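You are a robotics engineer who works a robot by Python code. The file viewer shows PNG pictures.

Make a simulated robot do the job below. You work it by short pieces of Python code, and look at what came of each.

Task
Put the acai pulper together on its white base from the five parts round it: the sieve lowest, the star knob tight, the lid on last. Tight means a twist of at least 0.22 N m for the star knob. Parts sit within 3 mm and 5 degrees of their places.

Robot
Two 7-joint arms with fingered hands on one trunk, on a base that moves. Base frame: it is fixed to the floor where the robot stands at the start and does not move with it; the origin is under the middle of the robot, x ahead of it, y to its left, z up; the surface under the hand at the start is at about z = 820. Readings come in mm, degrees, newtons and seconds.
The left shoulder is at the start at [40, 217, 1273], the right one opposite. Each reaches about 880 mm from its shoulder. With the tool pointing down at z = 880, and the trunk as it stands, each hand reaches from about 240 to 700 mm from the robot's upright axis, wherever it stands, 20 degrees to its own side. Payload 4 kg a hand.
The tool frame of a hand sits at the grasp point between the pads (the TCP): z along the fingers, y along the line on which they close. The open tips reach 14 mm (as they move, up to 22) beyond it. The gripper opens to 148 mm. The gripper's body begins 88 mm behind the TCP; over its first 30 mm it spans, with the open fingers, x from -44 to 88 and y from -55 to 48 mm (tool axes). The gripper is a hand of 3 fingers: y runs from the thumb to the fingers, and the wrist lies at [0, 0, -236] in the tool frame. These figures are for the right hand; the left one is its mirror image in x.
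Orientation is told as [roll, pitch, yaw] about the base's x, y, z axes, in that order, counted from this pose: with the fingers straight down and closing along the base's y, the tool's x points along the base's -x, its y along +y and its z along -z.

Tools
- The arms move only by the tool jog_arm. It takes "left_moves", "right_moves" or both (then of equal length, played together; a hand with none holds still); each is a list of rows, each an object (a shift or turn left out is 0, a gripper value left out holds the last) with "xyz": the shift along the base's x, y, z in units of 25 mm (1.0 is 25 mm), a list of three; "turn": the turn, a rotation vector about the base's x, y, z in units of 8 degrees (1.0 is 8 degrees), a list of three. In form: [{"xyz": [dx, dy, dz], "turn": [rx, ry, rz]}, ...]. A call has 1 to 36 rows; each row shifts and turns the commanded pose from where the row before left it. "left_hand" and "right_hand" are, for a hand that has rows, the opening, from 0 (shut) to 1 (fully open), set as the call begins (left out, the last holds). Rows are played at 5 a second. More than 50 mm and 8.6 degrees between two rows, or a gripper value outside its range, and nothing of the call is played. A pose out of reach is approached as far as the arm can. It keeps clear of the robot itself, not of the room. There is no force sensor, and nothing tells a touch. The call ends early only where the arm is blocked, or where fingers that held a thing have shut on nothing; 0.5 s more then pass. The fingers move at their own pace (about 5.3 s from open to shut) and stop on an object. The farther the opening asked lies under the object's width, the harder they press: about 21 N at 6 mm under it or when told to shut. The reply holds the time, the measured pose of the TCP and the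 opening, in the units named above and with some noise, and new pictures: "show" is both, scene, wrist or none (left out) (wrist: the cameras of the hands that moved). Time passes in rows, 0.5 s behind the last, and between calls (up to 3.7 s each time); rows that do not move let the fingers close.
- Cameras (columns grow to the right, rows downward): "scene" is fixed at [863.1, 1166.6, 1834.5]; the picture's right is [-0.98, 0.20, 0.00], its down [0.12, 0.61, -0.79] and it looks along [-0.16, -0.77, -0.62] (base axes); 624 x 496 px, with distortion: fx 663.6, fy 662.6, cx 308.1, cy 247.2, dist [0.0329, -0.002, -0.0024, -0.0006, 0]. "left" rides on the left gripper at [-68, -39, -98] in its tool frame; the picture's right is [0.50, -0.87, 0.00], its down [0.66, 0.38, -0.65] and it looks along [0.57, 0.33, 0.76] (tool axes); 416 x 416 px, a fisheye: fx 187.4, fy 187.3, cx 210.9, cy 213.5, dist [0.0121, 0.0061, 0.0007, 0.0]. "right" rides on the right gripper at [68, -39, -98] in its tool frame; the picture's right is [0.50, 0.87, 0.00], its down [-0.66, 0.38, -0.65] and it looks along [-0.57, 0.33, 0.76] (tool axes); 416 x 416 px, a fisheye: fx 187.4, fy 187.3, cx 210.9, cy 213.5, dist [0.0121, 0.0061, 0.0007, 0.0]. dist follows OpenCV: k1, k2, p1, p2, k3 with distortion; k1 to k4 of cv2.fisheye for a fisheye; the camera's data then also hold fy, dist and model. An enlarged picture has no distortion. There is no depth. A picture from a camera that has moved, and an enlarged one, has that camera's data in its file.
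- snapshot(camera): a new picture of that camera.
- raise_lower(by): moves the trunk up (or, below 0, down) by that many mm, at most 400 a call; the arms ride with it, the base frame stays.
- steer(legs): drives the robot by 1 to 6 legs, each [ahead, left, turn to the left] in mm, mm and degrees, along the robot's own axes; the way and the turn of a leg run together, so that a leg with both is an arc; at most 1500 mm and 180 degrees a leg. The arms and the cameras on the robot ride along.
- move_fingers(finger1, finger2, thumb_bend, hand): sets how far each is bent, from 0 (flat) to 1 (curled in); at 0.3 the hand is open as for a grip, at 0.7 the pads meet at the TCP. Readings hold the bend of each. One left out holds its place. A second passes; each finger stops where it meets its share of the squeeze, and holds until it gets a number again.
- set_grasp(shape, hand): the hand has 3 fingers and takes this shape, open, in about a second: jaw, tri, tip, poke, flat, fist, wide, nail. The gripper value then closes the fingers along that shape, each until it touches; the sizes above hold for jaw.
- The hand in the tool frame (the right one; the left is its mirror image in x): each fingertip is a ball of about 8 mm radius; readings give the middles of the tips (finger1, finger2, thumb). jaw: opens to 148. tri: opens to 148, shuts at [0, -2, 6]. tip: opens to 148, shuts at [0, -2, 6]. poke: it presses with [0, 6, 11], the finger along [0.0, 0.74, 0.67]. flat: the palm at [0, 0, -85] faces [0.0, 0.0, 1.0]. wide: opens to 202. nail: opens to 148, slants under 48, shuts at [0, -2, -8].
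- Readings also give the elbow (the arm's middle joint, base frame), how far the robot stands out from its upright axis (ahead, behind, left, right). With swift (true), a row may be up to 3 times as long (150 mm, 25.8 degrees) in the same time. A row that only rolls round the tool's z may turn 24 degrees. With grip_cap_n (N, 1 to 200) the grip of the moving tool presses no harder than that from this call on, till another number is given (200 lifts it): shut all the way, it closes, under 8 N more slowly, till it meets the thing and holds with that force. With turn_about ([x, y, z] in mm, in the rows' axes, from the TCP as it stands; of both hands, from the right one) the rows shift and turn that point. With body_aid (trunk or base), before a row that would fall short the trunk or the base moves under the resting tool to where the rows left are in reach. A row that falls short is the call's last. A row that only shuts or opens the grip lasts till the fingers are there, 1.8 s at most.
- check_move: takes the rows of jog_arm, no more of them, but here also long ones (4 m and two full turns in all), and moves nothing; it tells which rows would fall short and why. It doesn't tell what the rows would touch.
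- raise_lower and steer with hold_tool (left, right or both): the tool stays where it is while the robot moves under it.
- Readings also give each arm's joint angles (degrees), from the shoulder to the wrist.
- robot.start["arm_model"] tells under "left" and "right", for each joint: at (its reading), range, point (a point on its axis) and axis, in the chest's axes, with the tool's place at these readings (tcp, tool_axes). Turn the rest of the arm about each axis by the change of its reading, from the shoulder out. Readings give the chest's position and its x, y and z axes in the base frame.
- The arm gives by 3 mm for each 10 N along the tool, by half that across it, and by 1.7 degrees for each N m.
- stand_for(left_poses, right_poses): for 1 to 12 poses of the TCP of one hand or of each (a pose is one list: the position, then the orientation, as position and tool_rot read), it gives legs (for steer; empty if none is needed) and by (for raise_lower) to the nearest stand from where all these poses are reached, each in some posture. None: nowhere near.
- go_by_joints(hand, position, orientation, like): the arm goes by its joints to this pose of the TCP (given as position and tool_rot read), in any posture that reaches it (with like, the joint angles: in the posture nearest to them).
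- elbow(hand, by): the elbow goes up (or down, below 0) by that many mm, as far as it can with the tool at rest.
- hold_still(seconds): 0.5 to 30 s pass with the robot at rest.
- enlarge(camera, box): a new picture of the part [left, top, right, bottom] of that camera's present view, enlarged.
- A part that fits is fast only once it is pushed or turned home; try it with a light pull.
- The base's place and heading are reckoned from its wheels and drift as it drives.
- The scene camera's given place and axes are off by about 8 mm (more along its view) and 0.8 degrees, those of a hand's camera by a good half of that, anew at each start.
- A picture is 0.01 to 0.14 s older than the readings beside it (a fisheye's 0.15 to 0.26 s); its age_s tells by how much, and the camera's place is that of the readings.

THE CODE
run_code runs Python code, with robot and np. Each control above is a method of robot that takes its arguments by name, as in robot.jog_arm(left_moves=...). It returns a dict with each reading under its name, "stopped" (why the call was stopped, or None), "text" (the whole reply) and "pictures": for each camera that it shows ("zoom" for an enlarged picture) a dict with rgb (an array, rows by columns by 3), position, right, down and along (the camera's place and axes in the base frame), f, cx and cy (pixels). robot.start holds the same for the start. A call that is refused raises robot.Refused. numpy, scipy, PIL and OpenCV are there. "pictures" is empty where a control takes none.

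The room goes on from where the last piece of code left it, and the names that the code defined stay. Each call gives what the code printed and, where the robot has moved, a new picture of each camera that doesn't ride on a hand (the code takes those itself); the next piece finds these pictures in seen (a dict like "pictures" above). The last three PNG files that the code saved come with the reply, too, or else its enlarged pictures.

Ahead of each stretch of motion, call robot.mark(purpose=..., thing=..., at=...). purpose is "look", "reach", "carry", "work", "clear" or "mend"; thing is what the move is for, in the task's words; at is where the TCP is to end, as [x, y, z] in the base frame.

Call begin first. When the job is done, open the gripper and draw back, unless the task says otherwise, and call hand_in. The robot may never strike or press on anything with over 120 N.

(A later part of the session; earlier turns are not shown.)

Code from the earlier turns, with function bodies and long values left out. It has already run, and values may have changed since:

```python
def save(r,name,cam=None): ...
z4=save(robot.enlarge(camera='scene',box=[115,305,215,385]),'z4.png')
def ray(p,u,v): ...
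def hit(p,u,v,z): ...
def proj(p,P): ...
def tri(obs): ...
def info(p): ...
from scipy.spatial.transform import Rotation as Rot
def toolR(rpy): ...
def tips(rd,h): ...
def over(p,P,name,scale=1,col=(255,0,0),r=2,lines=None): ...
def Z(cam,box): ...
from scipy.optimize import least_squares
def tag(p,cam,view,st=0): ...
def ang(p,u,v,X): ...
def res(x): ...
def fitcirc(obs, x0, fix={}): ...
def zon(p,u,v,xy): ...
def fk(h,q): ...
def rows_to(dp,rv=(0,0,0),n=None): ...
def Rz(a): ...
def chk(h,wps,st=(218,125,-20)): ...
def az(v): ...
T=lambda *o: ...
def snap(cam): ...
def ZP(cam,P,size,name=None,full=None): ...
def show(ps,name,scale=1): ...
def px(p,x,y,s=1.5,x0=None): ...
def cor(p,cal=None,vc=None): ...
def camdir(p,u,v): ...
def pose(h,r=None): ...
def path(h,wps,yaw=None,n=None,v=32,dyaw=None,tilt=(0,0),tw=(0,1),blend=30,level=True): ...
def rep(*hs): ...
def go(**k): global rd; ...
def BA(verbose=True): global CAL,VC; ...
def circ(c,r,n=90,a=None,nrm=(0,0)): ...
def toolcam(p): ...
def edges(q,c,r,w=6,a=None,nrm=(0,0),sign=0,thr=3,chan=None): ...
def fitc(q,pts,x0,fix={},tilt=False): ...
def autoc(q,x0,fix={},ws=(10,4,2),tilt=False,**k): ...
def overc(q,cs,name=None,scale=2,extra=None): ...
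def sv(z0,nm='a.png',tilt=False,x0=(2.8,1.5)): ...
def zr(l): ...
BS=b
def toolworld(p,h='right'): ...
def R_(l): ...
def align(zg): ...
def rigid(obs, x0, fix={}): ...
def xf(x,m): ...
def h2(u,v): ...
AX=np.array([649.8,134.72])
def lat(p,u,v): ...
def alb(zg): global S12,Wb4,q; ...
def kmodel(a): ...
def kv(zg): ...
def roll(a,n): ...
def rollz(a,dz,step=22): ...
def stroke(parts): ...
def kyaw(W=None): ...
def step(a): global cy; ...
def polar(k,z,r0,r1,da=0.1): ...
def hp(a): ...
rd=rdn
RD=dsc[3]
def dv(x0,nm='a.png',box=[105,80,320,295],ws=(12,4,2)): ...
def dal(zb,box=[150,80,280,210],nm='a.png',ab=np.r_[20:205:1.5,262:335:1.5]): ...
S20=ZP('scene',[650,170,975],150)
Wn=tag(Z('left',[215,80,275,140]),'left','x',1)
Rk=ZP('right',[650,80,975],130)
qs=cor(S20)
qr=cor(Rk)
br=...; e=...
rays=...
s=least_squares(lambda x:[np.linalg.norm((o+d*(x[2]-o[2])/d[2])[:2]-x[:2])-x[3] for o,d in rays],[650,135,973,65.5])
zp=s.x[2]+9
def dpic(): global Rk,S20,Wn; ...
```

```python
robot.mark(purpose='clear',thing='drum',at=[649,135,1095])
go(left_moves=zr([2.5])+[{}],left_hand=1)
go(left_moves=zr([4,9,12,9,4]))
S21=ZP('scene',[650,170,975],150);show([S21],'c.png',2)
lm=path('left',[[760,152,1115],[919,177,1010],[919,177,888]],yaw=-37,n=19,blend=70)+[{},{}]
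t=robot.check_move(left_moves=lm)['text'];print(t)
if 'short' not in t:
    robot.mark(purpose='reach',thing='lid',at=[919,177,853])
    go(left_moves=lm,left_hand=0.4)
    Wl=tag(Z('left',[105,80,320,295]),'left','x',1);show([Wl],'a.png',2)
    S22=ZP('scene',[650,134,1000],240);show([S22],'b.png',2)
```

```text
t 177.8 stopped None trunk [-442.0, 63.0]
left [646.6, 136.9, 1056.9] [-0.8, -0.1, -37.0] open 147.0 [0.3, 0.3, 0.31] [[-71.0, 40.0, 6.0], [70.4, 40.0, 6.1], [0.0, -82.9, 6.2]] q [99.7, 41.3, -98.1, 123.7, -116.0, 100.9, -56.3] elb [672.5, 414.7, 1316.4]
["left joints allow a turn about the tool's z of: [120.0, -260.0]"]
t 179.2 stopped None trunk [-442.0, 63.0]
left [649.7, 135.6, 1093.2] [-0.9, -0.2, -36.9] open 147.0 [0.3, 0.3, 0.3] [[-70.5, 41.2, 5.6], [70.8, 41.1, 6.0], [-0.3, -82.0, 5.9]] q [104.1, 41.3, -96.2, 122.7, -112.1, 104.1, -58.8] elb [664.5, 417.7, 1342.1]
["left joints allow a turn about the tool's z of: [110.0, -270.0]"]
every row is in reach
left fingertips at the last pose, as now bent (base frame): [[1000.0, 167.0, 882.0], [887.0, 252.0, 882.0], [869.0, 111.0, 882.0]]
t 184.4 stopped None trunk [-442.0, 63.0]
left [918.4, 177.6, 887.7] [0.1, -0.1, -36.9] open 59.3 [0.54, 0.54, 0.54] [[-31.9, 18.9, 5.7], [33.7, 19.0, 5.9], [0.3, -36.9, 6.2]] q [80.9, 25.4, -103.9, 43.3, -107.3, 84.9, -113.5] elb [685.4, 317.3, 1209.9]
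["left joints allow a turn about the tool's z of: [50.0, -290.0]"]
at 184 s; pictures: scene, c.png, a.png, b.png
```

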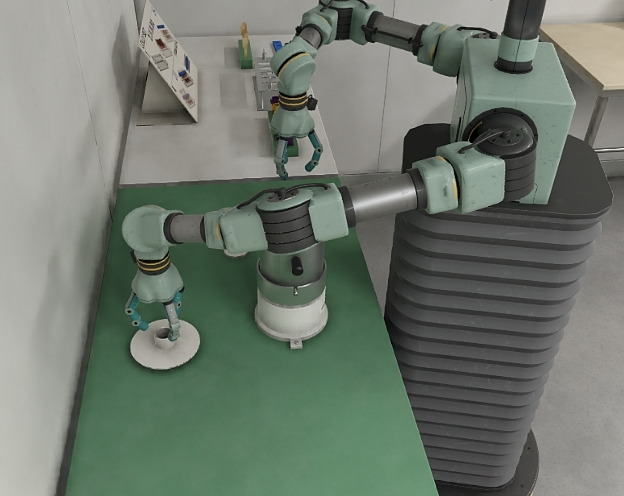

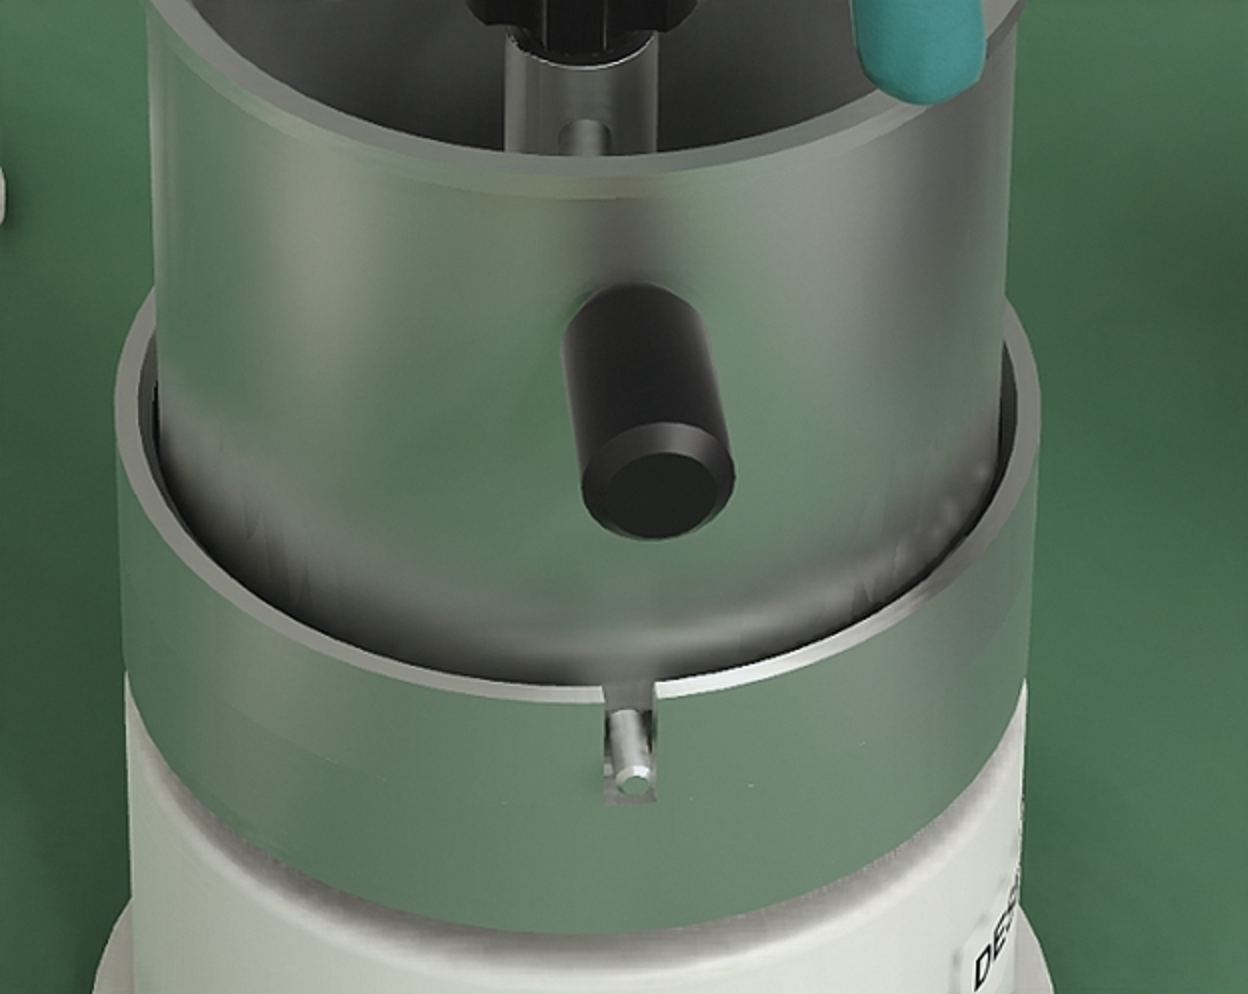

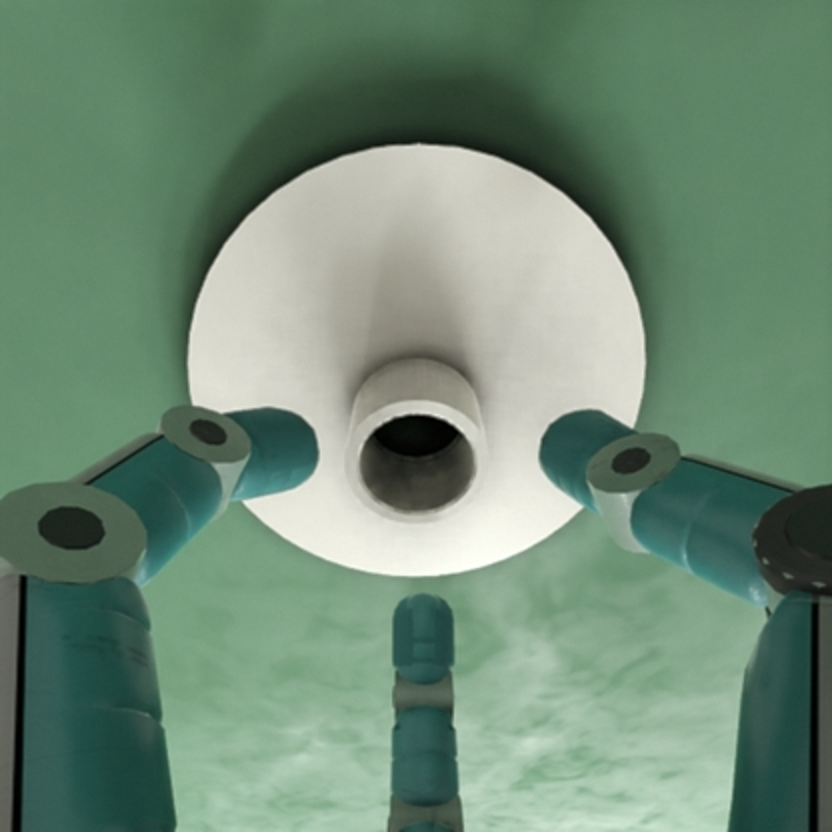

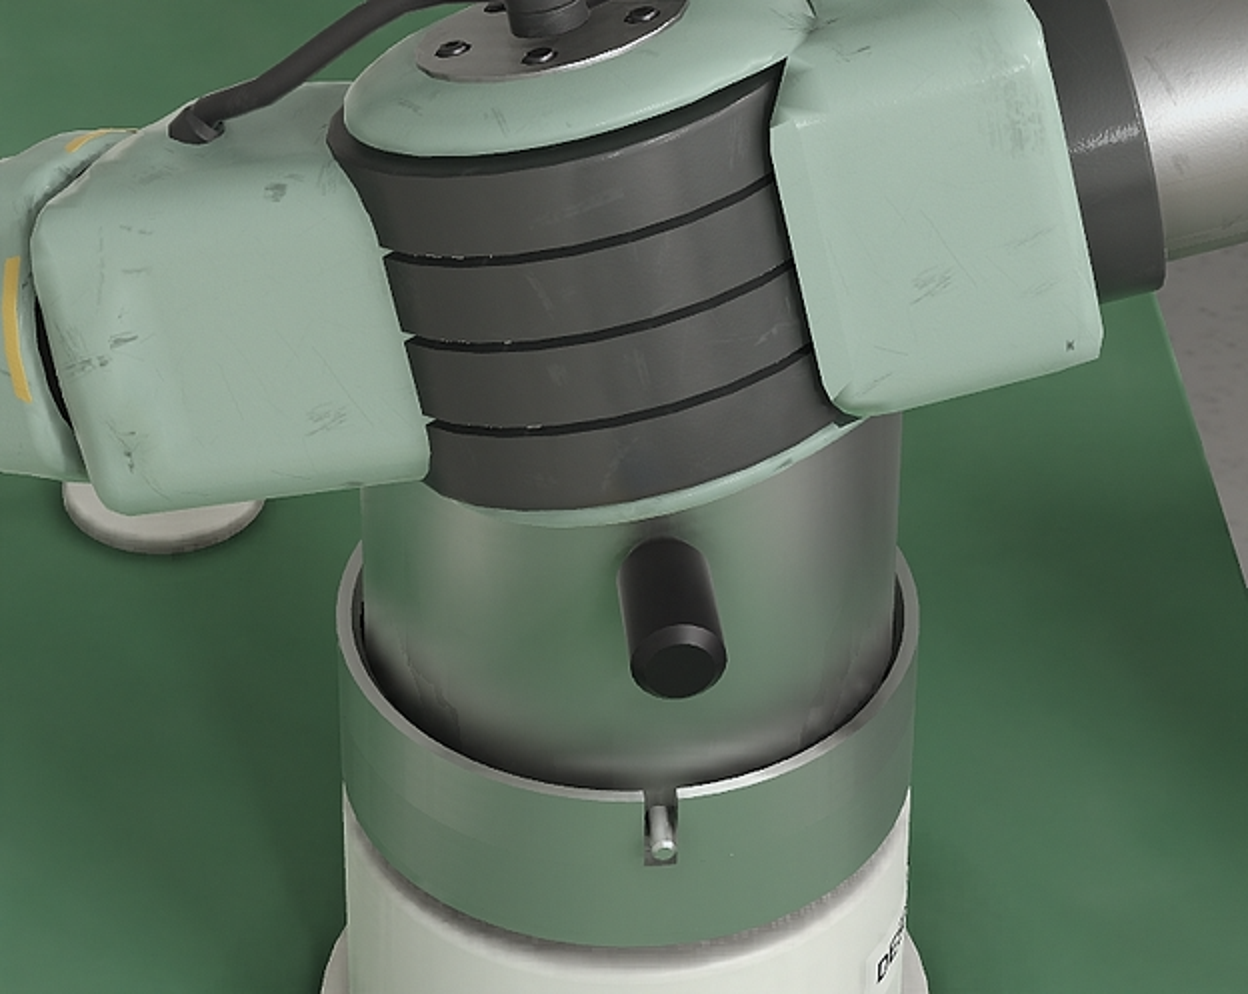

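```python
lsc,e=autoc(cor(z4),[919,177,836.5,69.6],{2:836.5},a=np.r_[185:355:2],ws=(8,3,2),sign=-1,thr=3);print(lsc,e);RL=lsc[3]
def lv(x0,nm='a.png',box=[95,75,330,310],ws=(12,4,2)):
    W=tag(Z('left',box),'left','x',1);q=cor(toolcam(W))
    x,e=autoc(q,[*x0,RL],{3:RL},a=np.r_[0:360:2],ws=ws,sign=-1,thr=5,tilt=True);print('lid in tool',x,e)
    overc(q,[x],nm);return x,W
xl,Wl=lv([1,1,-52])
assert abs(xl[2]+52)<5 and np.hypot(*xl[:2])<6
d=Rz(-36.9)@(xl[:3]-[0.1,0,-17]);print(d)
p=pose('left')[0]
lm=path('left',[p+[d[0],d[1],-15],p+d],n=6,blend=8,level=False)+[{},{}]
t=robot.check_move(left_moves=lm)['text'];print(t)
if 'short' not in t:
    go(left_moves=lm)
    xl1,_=lv([0,0,-18],nm=None)
    go(left_moves=[{}]*4,left_hand=0)
    xl2,_=lv(xl1[:3])
    S23=ZP('scene',[919,177,850],130);show([S23],'b.png',2)
```

```text
[919.83 176.72 836.5   69.43   0.     0.  ] (0.01, 85, 85)
lid in tool [  2.34   1.92 -51.47  69.43   0.16   0.09] (0.0, 151, 157)
[  2.95   0.19 -34.47]
every row is in reach
left fingertips at the last pose, as now bent (base frame): [[959.0, 173.0, 848.0], [907.0, 212.0, 848.0], [899.0, 147.0, 848.0]]
t 186.8 stopped None trunk [-442.0, 63.0]
left [923.4, 176.6, 853.1] [0.1, -0.1, -36.9] open 59.3 [0.54, 0.54, 0.54] [[-31.9, 18.9, 5.7], [33.7, 19.0, 5.9], [0.3, -36.9, 6.2]] q [76.7, 21.2, -103.0, 33.2, -105.7, 82.5, -118.4] elb [679.7, 291.7, 1185.3]
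["left joints allow a turn about the tool's z of: [50.0, -290.0]"]
lid in tool [ -0.57  -1.2  -17.25  69.43   0.11   0.09] (0.01, 142, 146)
t 189.0 stopped None trunk [-442.0, 63.0]
left [923.5, 176.6, 852.9] [0.1, -0.1, -36.9] open 34.9 [0.61, 0.61, 0.61] [[-20.8, 11.7, 4.7], [22.3, 12.7, 4.9], [-0.7, -24.4, 5.6]] q [76.7, 21.2, -102.9, 33.2, -105.6, 82.5, -118.4] elb [679.7, 291.7, 1185.3]
["left joints allow a turn about the tool's z of: [50.0, -290.0]"]
lid in tool [  0.14   0.86 -16.39  69.43   0.56   0.32] (0.0, 142, 143)
at 189 s; pictures: scene, a.png, b.png
```

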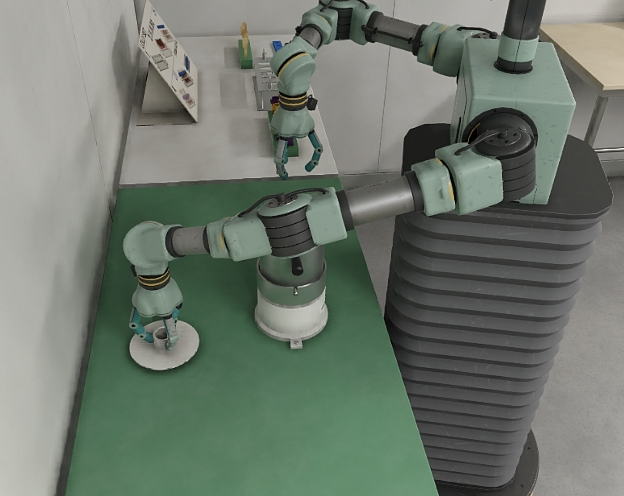

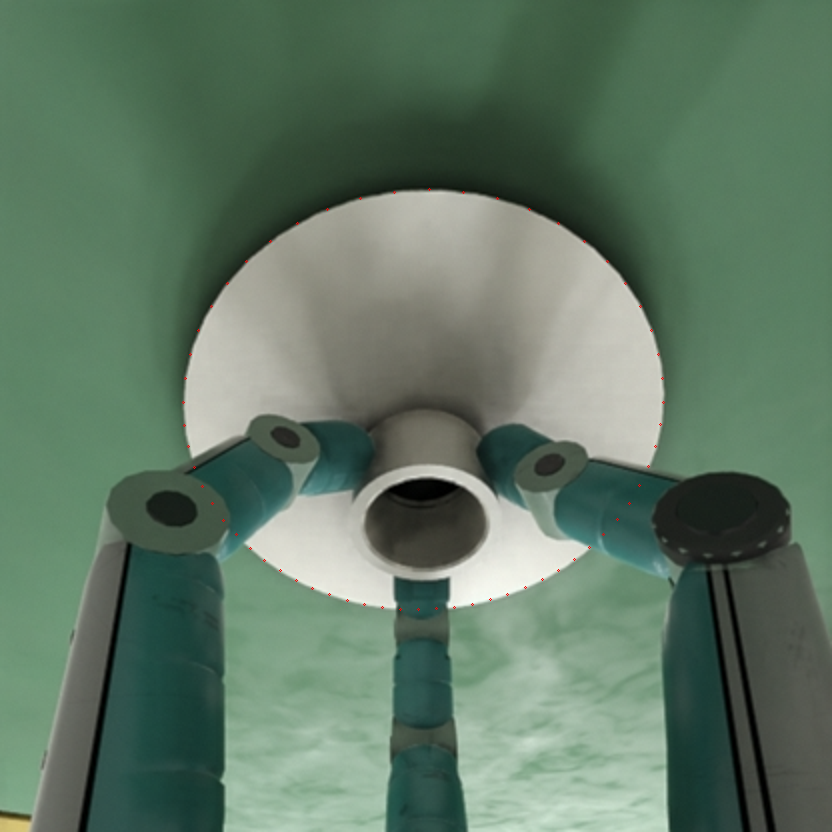

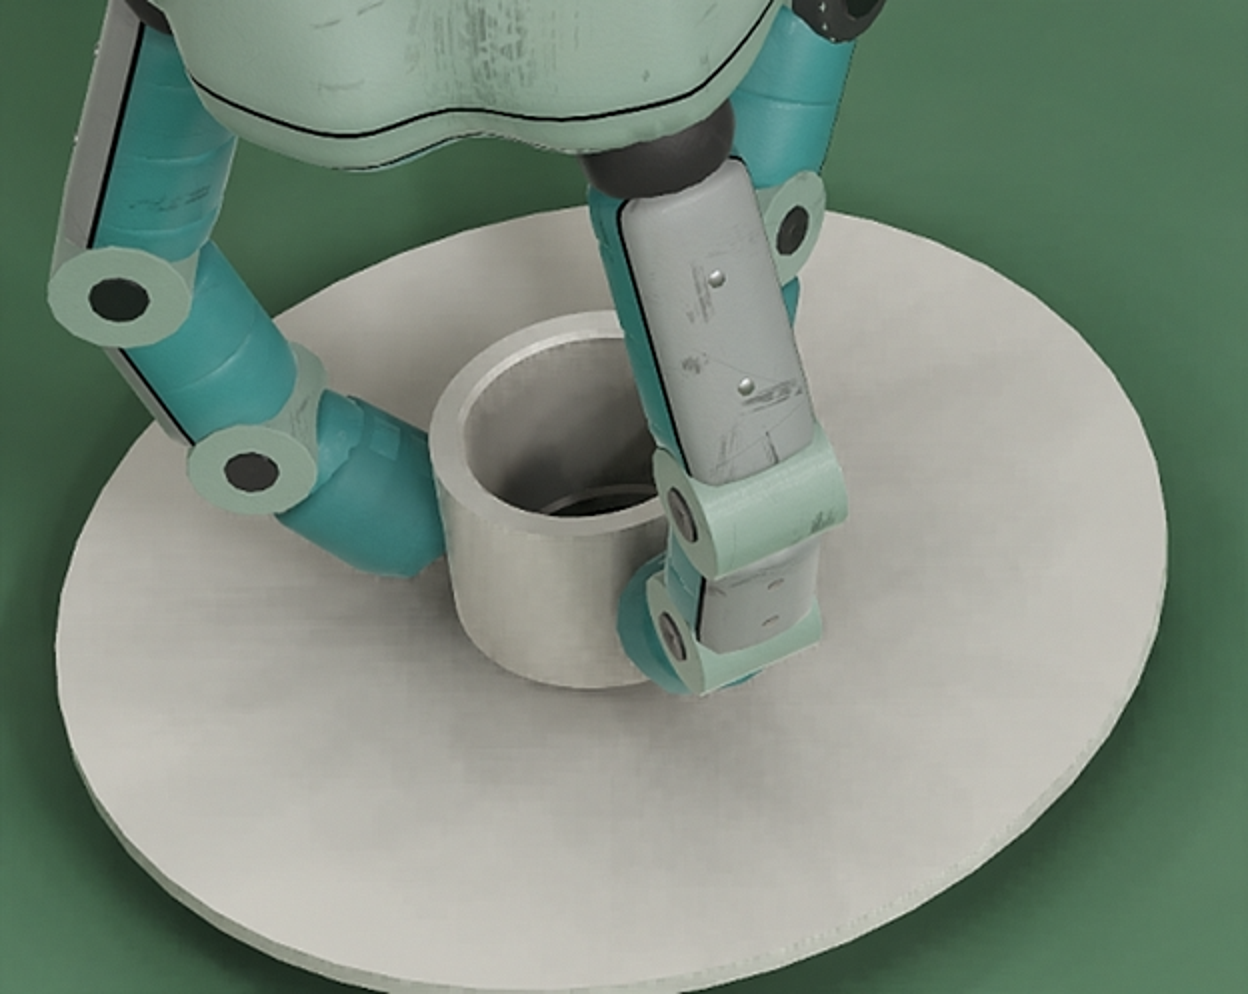

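```python
robot.mark(purpose='carry',thing='lid',at=[648.7,133,1116])
Rd0=ZP('right',[660,134,1075],170)
go(left_moves=R_([(0,0,2),(0,0,5),(-1,0,8),(-1,0,6),(0,0,3)]))
xl3,_=lv(xl2[:3])
if abs(xl3[2]-xl2[2])<1 and not rd['stopped']:
    lm=path('left',[[870,170,1020],[760,150,1135],[648.7,133,1116]],yaw=-37,n=22,blend=65,tilt=(-0.35,-0.3))+[{},{},{}]
    t=robot.check_move(left_moves=lm)['text'];print(t)
    if 'short' not in t:
        go(left_moves=lm)
        xl4,_=lv(xl3[:3],ws=(6,3,2))
        S24=ZP('scene',[660,134,1075],150);show([S24],'b.png',2)
        Wn=tag(Z('left',[150,70,280,200]),'left','x',1);Rk=ZP('right',[660,134,1075],170);show([Wn,Rk],'c.png',2)
```

```text
t 190.4 stopped None trunk [-442.0, 63.0]
left [918.9, 177.8, 878.4] [0.1, -0.1, -36.9] open 35.3 [0.62, 0.61, 0.61] [[-21.4, 12.8, 4.8], [21.7, 12.1, 5.0], [0.1, -22.8, 4.6]] q [79.8, 24.7, -103.9, 41.6, -106.9, 83.9, -114.2] elb [682.9, 315.0, 1204.8]
["left joints allow a turn about the tool's z of: [50.0, -290.0]"]
lid in tool [ -0.09   1.   -16.19  69.43   0.48   0.15] (0.01, 138, 145)
every row is in reach
left fingertips at the last pose, as now bent (base frame): [[674.0, 130.0, 1110.0], [639.0, 155.0, 1110.0], [635.0, 114.0, 1111.0]]
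t 196.4 stopped None trunk [-442.0, 63.0]
left [649.1, 131.6, 1115.4] [-0.6, 0.1, -36.9] open 35.0 [0.62, 0.61, 0.61] [[-20.9, 11.7, 5.9], [21.7, 12.1, 5.0], [0.1, -24.1, 5.2]] q [108.1, 40.3, -97.2, 121.3, -108.6, 104.5, -60.0] elb [662.2, 415.3, 1360.6]
["left joints allow a turn about the tool's z of: [110.0, -270.0]"]
lid in tool [  0.21   0.76 -16.27  69.43   0.4   -0.25] (0.02, 111, 117)
at 196 s; pictures: scene, a.png, b.png, c.png
```

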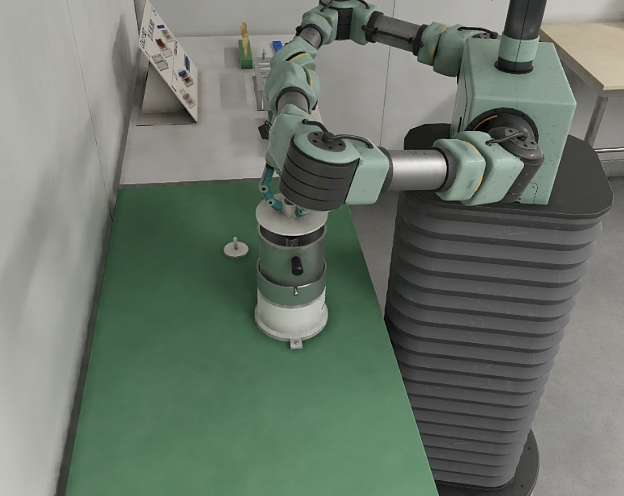

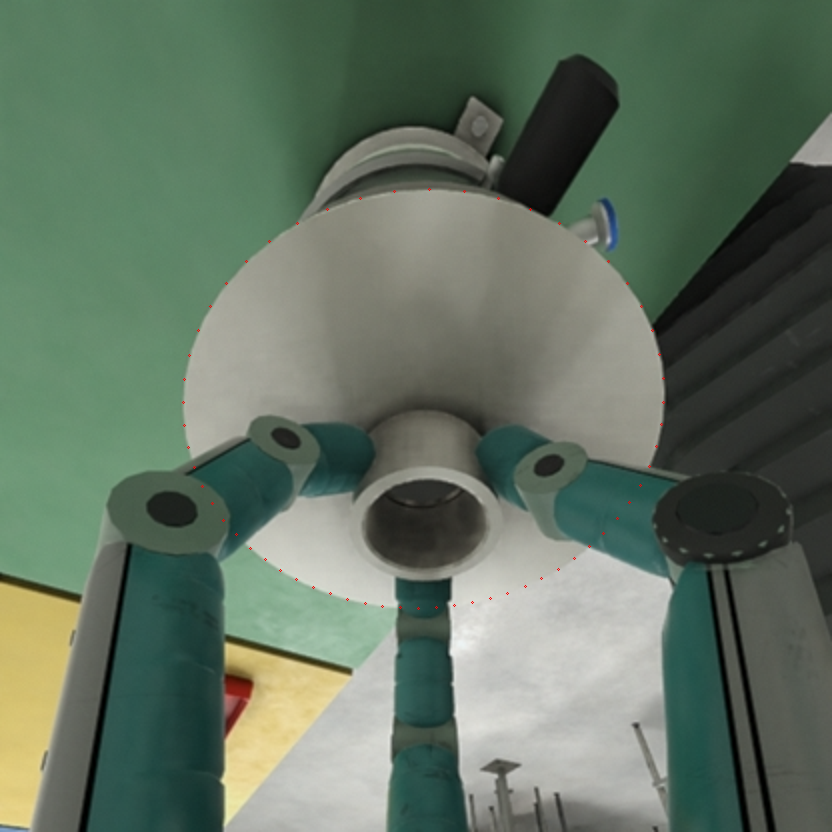

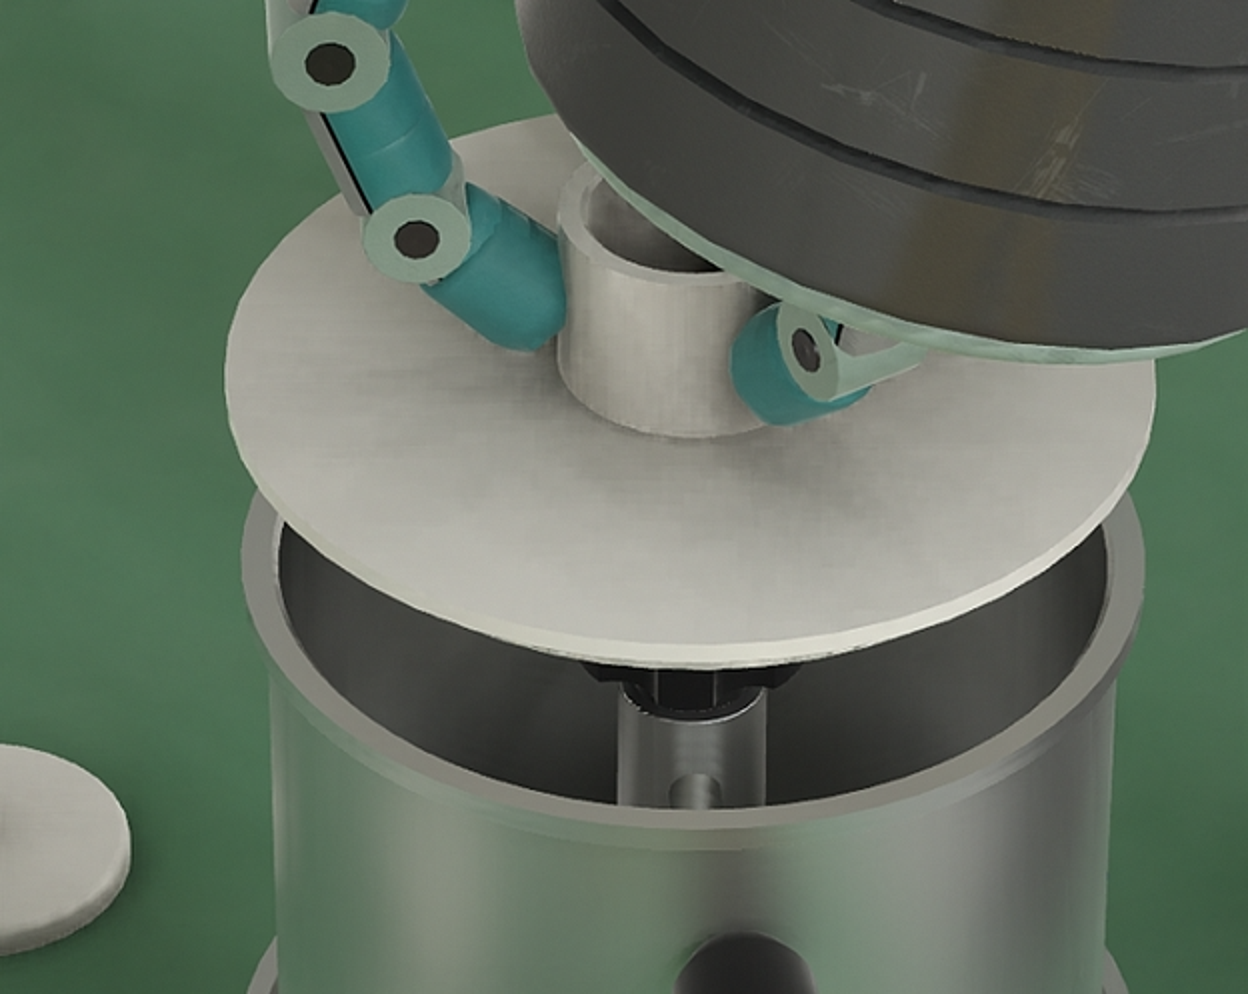

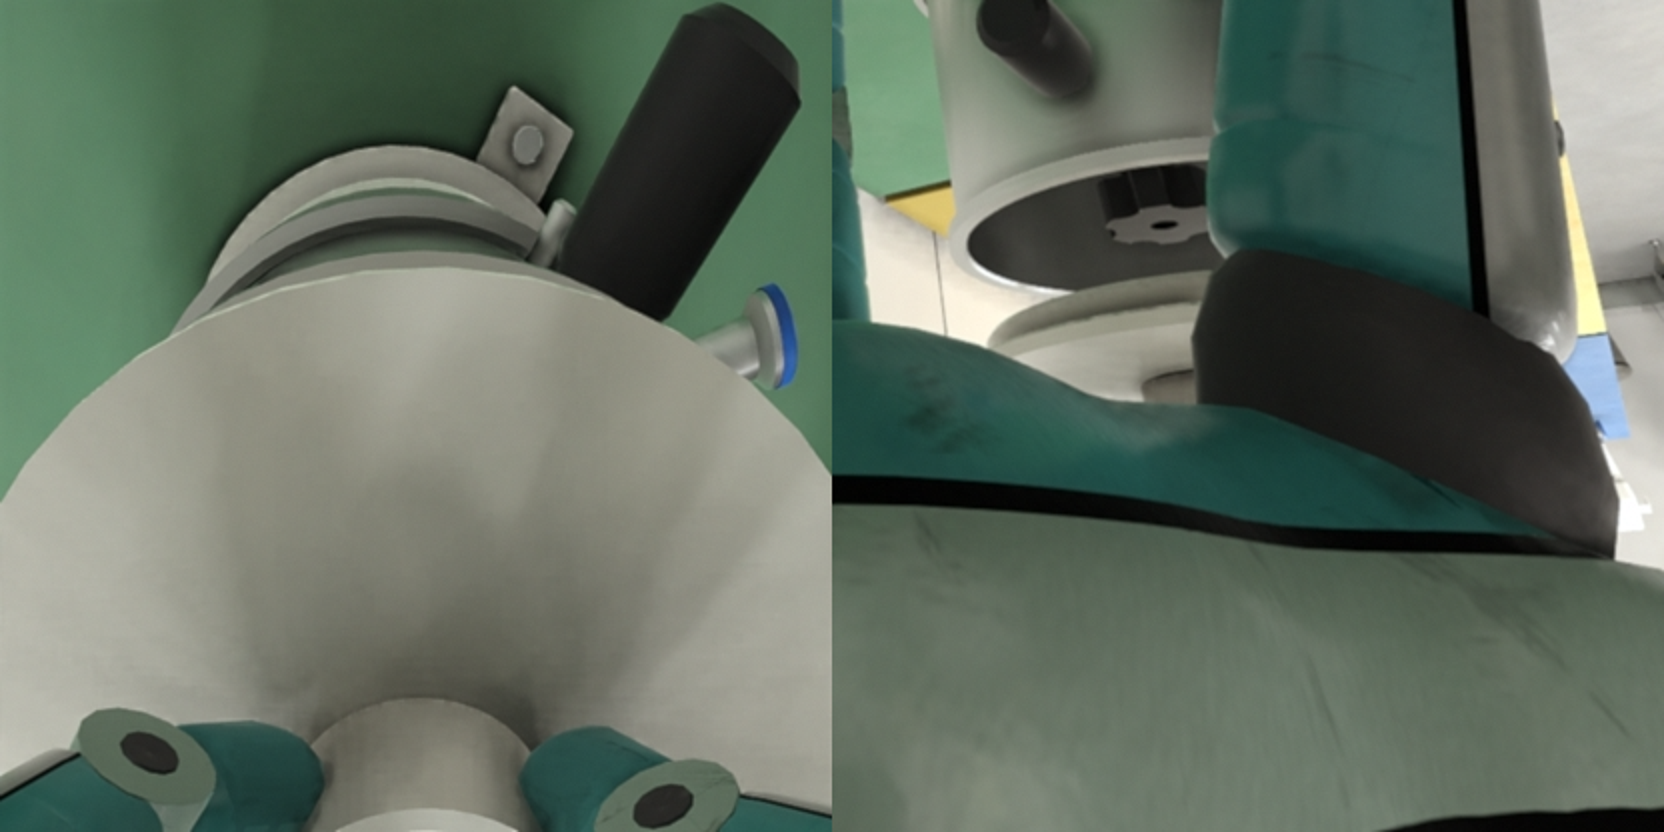

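```python
qs=cor(S24)
dr,e=autoc(qs,[649.5,134.7,1063.5,RD],{2:1063.5},a=np.r_[-20:0:1,160:185:1,30:130:2],ws=(5,3,2),thr=1.5);print('drum',dr,e)
di,e=autoc(qs,[*dr[:3],63.6],{2:1063.5},a=np.r_[10:150:2],ws=(5,3,2),thr=3,sign=1);print('drum inner',di,e)
li,e=autoc(qs,[650,134,1099,RL],{2:1099},a=np.r_[-85:-72:1,-50:-8:1,165:170:1],ws=(10,4,2),thr=5,sign=-1);print('lid',li,e)
overc(qs,[dr,li],'b.png')
q=toolworld(Wn,'left');lw=Rot.from_euler('xyz',rd['left_tool_rot'],degrees=True).apply(xl4[:3]);print('lid',lw)
pts=[h2(*uv) for uv in[(290,276),(340,260),(420,251),(480,256),(540,270)]]
for dz in (34.5,36.5):
    c,e=fitc(q,pts,[0,0,lw[2]-dz,RD],{2:lw[2]-dz,3:RD});c,e=autoc(q,c,{2:lw[2]-dz,3:RD},a=np.r_[-88:-45:1],ws=(3,2),thr=1.5,sign=-1);print(dz,'rim-lid',c[:3]-lw,e)
overc(q,[c],'a.png')
qr=cor(Rk)
c1,e=fitc(qr,[h2(u-832,v) for u,v in[(950,240),(1050,168),(1200,147),(1000,285),(1060,295)]],[650,134,1063.5,RD],{3:RD});print('right: drum',c1,e)
print(zon(Rk,*h2(1190-832,302),AX+69.4*np.array([-0.3,-0.954])),zon(Rk,*h2(1150-832,151),AX+68.6*np.array([-0.3,-0.954])))
```

```text
drum [ 649.41  134.87 1063.5    68.59    0.      0.  ] (0.0, 87, 87)
drum inner [ 649.4   135.08 1063.5    63.78    0.      0.  ] (0.0, 70, 70)
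lid [ 649.92  134.62 1099.     69.36    0.      0.  ] (0.01, 58, 58)
lid [  0.5    0.36 -16.28]
34.5 rim-lid [ -0.77   0.03 -34.5 ] (0.01, 43, 43)
36.5 rim-lid [ -0.9    0.12 -36.5 ] (0.05, 43, 43)
right: drum [ 644.98  126.89 1063.17   68.56    0.      0.  ] (0.02, 3, 5)
(np.float64(1093.3473635244463), np.float64(1.1399982585798094)) (np.float64(1059.7196409040703), np.float64(2.6969547936293554))
at 196 s; pictures: b.png, a.png
```

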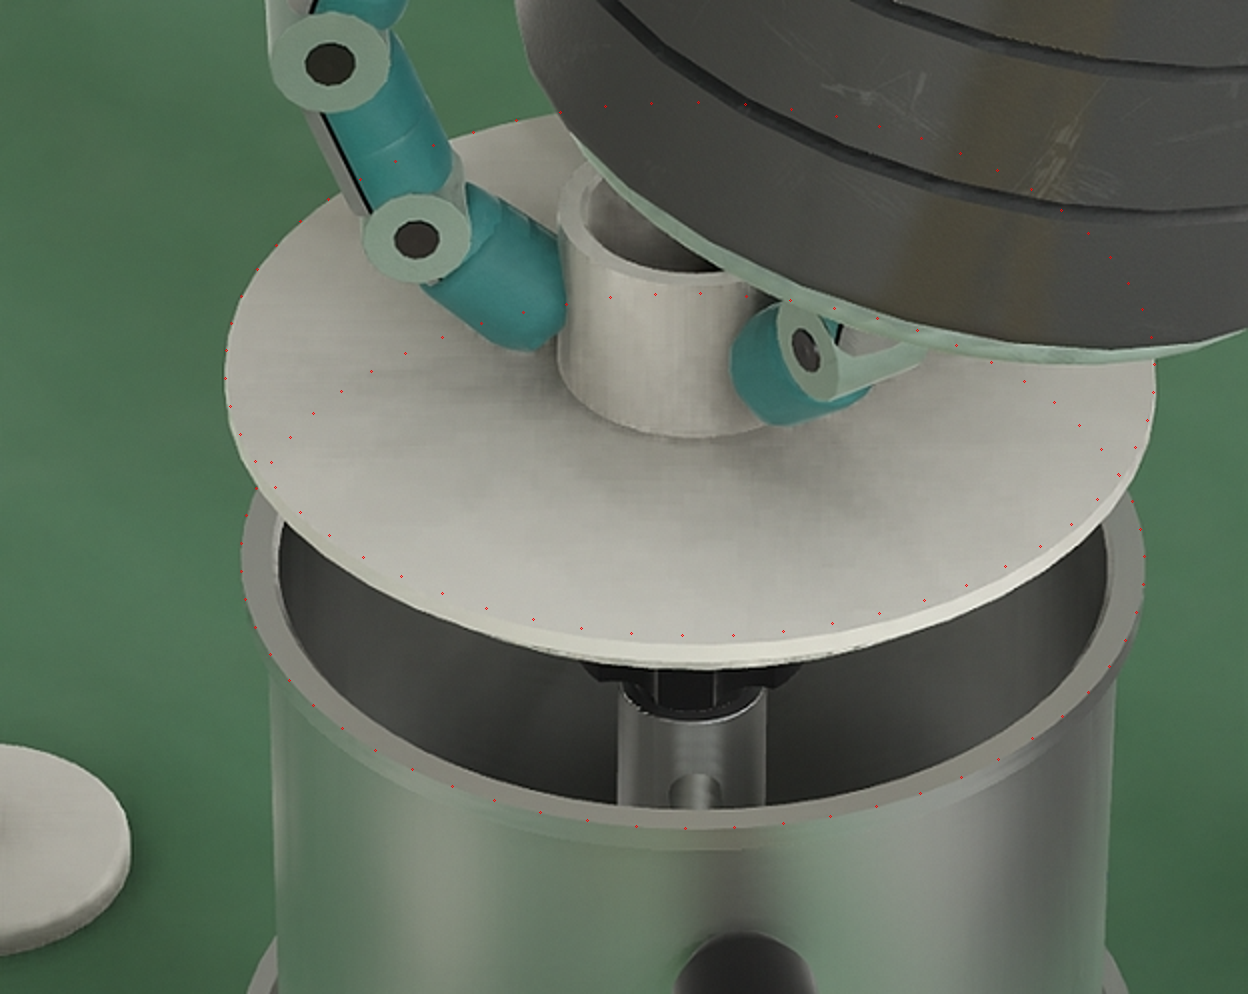

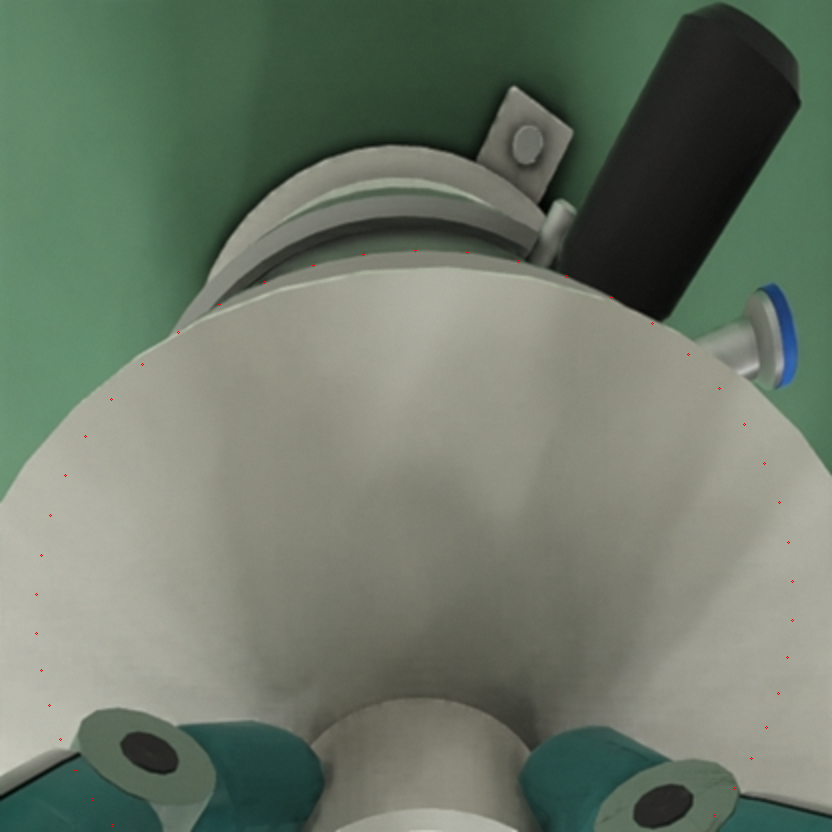

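```python
robot.mark(purpose='carry',thing='lid',at=[648.5,132,1083])
go(left_moves=R_([(-0.5,0.15,-3),(0,0,-6),(0,0,-7),(0,0,-5),(0,0,-2.5),(0,0,-2.5),(0,0,-2),(0,0,0),(0,0,0)]))
def lpic(z):
    global S24,Rk
    xl5,_=lv(xl4[:3],ws=(6,3,2))
    S24=ZP('scene',[660,134,1065],150);qs=cor(S24)
    li,e=autoc(qs,[649.4,134.9,z,RL],{1:134.9},a=np.r_[-85:-72:1,-50:-8:1,165:170:1],ws=(10,4,2),thr=5,sign=-1);print('lid',li,e)
    overc(qs,[li],'b.png');Rk=ZP('right',[670,134,1060],130);show([Rk],'c.png',2)
lpic(1071)
```

```text
t 198.3 stopped None trunk [-442.0, 63.0]
left [649.8, 133.3, 1087.1] [-0.6, 0.0, -36.9] open 35.0 [0.62, 0.61, 0.61] [[-20.9, 11.7, 5.9], [21.7, 12.1, 5.0], [0.1, -24.1, 5.2]] q [104.9, 40.5, -98.5, 122.5, -111.5, 102.1, -57.7] elb [666.2, 413.2, 1344.5]
["left joints allow a turn about the tool's z of: [110.0, -270.0]"]
lid in tool [  0.21   0.76 -16.29  69.43   0.39  -0.28] (0.01, 114, 117)
lid [ 649.51  134.9  1071.42   69.37    0.      0.  ] (0.01, 54, 54)
at 198 s; pictures: scene, a.png, b.png, c.png
```

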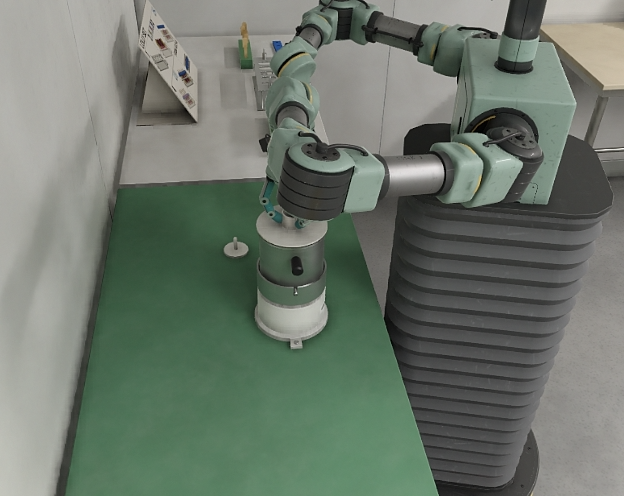

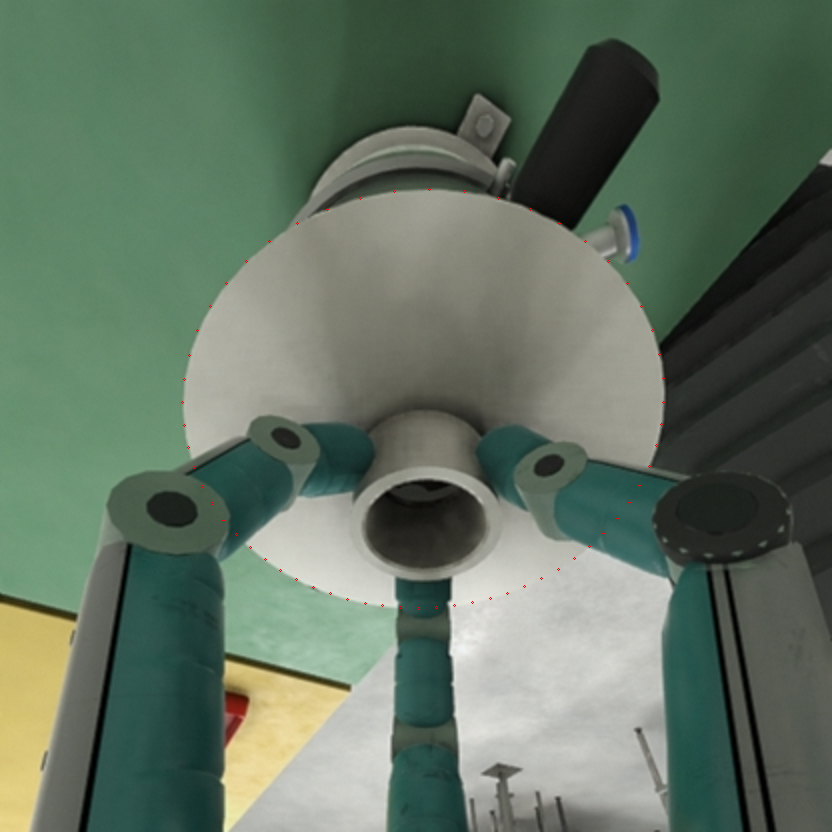

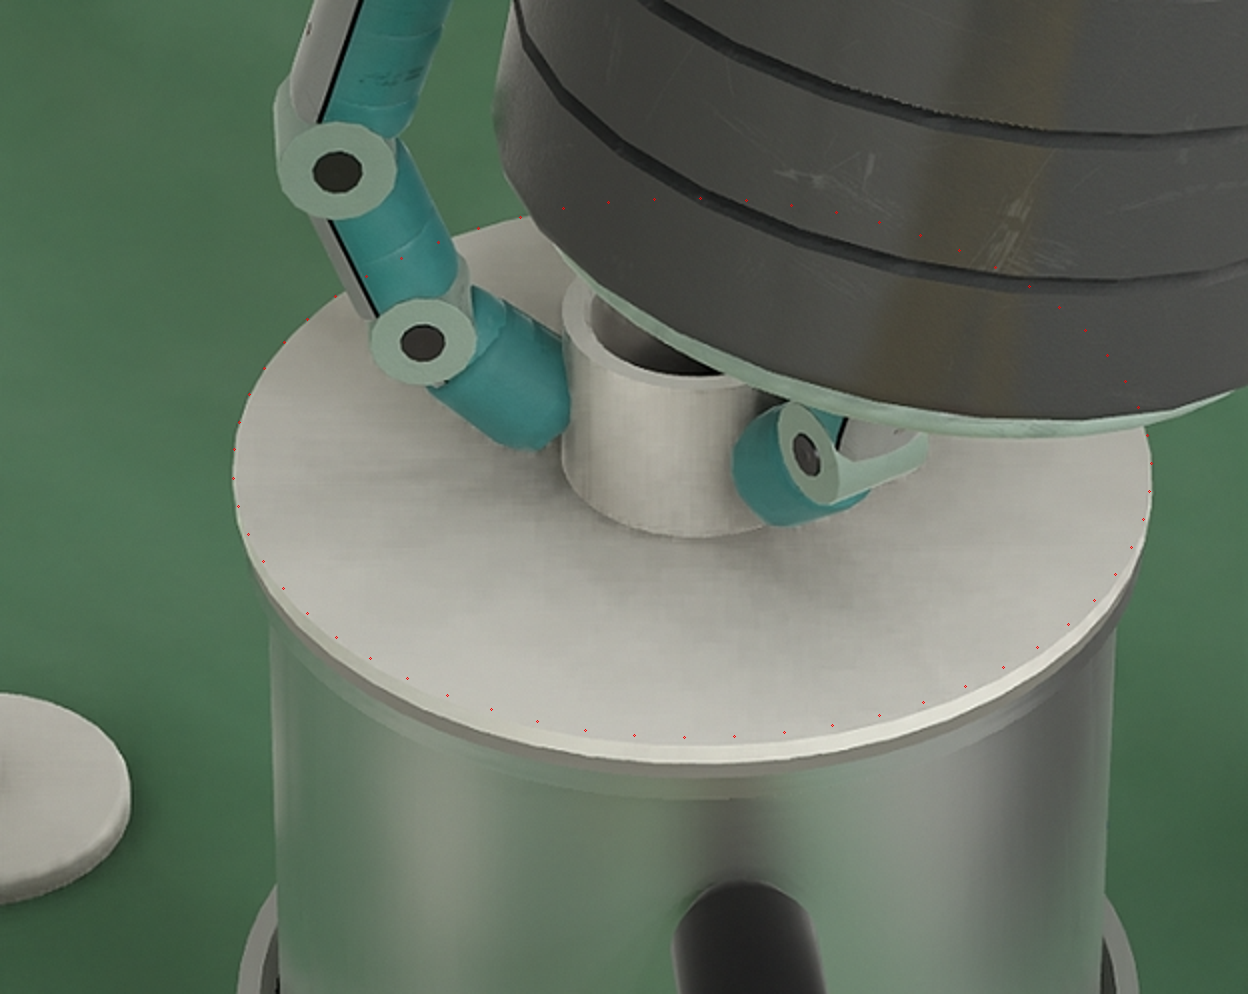

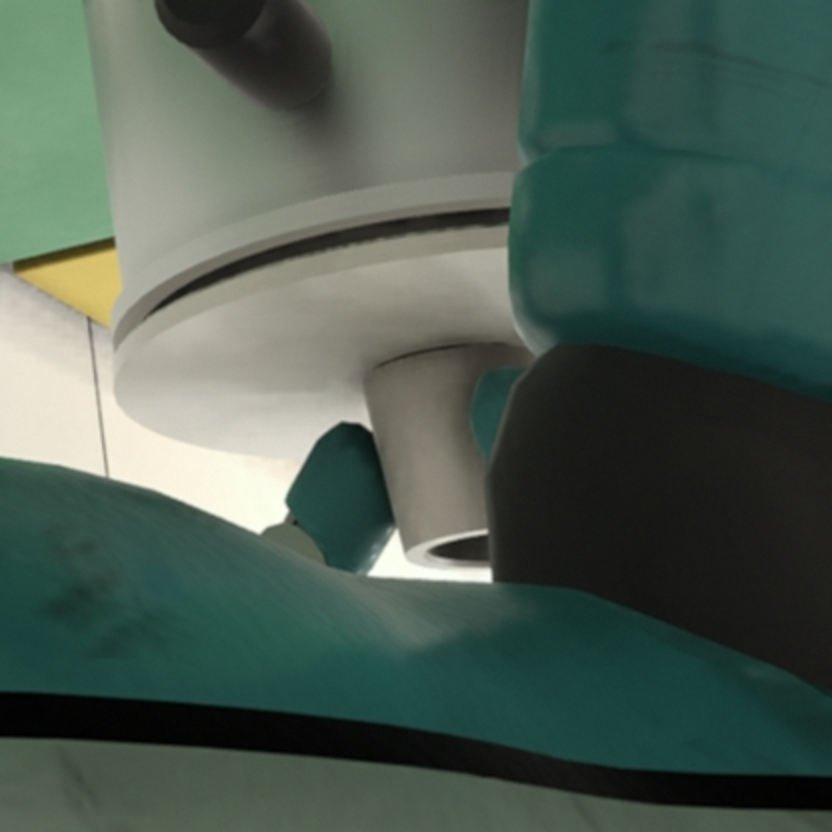

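```python
robot.mark(purpose='work',thing='lid',at=[649.5,133,1082])
go(left_moves=zr([-2.5,-2.5,-2.5,-2,0,0]))
lpic(1067)
```

```text
t 199.6 stopped None trunk [-442.0, 63.0]
left [648.8, 133.0, 1083.2] [-0.6, 0.0, -36.9] open 35.4 [0.62, 0.61, 0.61] [[-20.9, 11.7, 5.9], [21.7, 12.1, 5.0], [0.0, -22.5, 4.5]] q [104.3, 40.4, -98.7, 122.5, -112.0, 101.6, -57.6] elb [669.6, 413.3, 1341.9]
["left joints allow a turn about the tool's z of: [120.0, -260.0]"]
lid in tool [ -0.02   1.01 -15.37  69.43   0.62   0.32] (0.05, 113, 116)
lid [ 649.09  134.9  1067.38   69.45    0.      0.  ] (0.01, 55, 55)
at 200 s; pictures: scene, a.png, b.png, c.png
```

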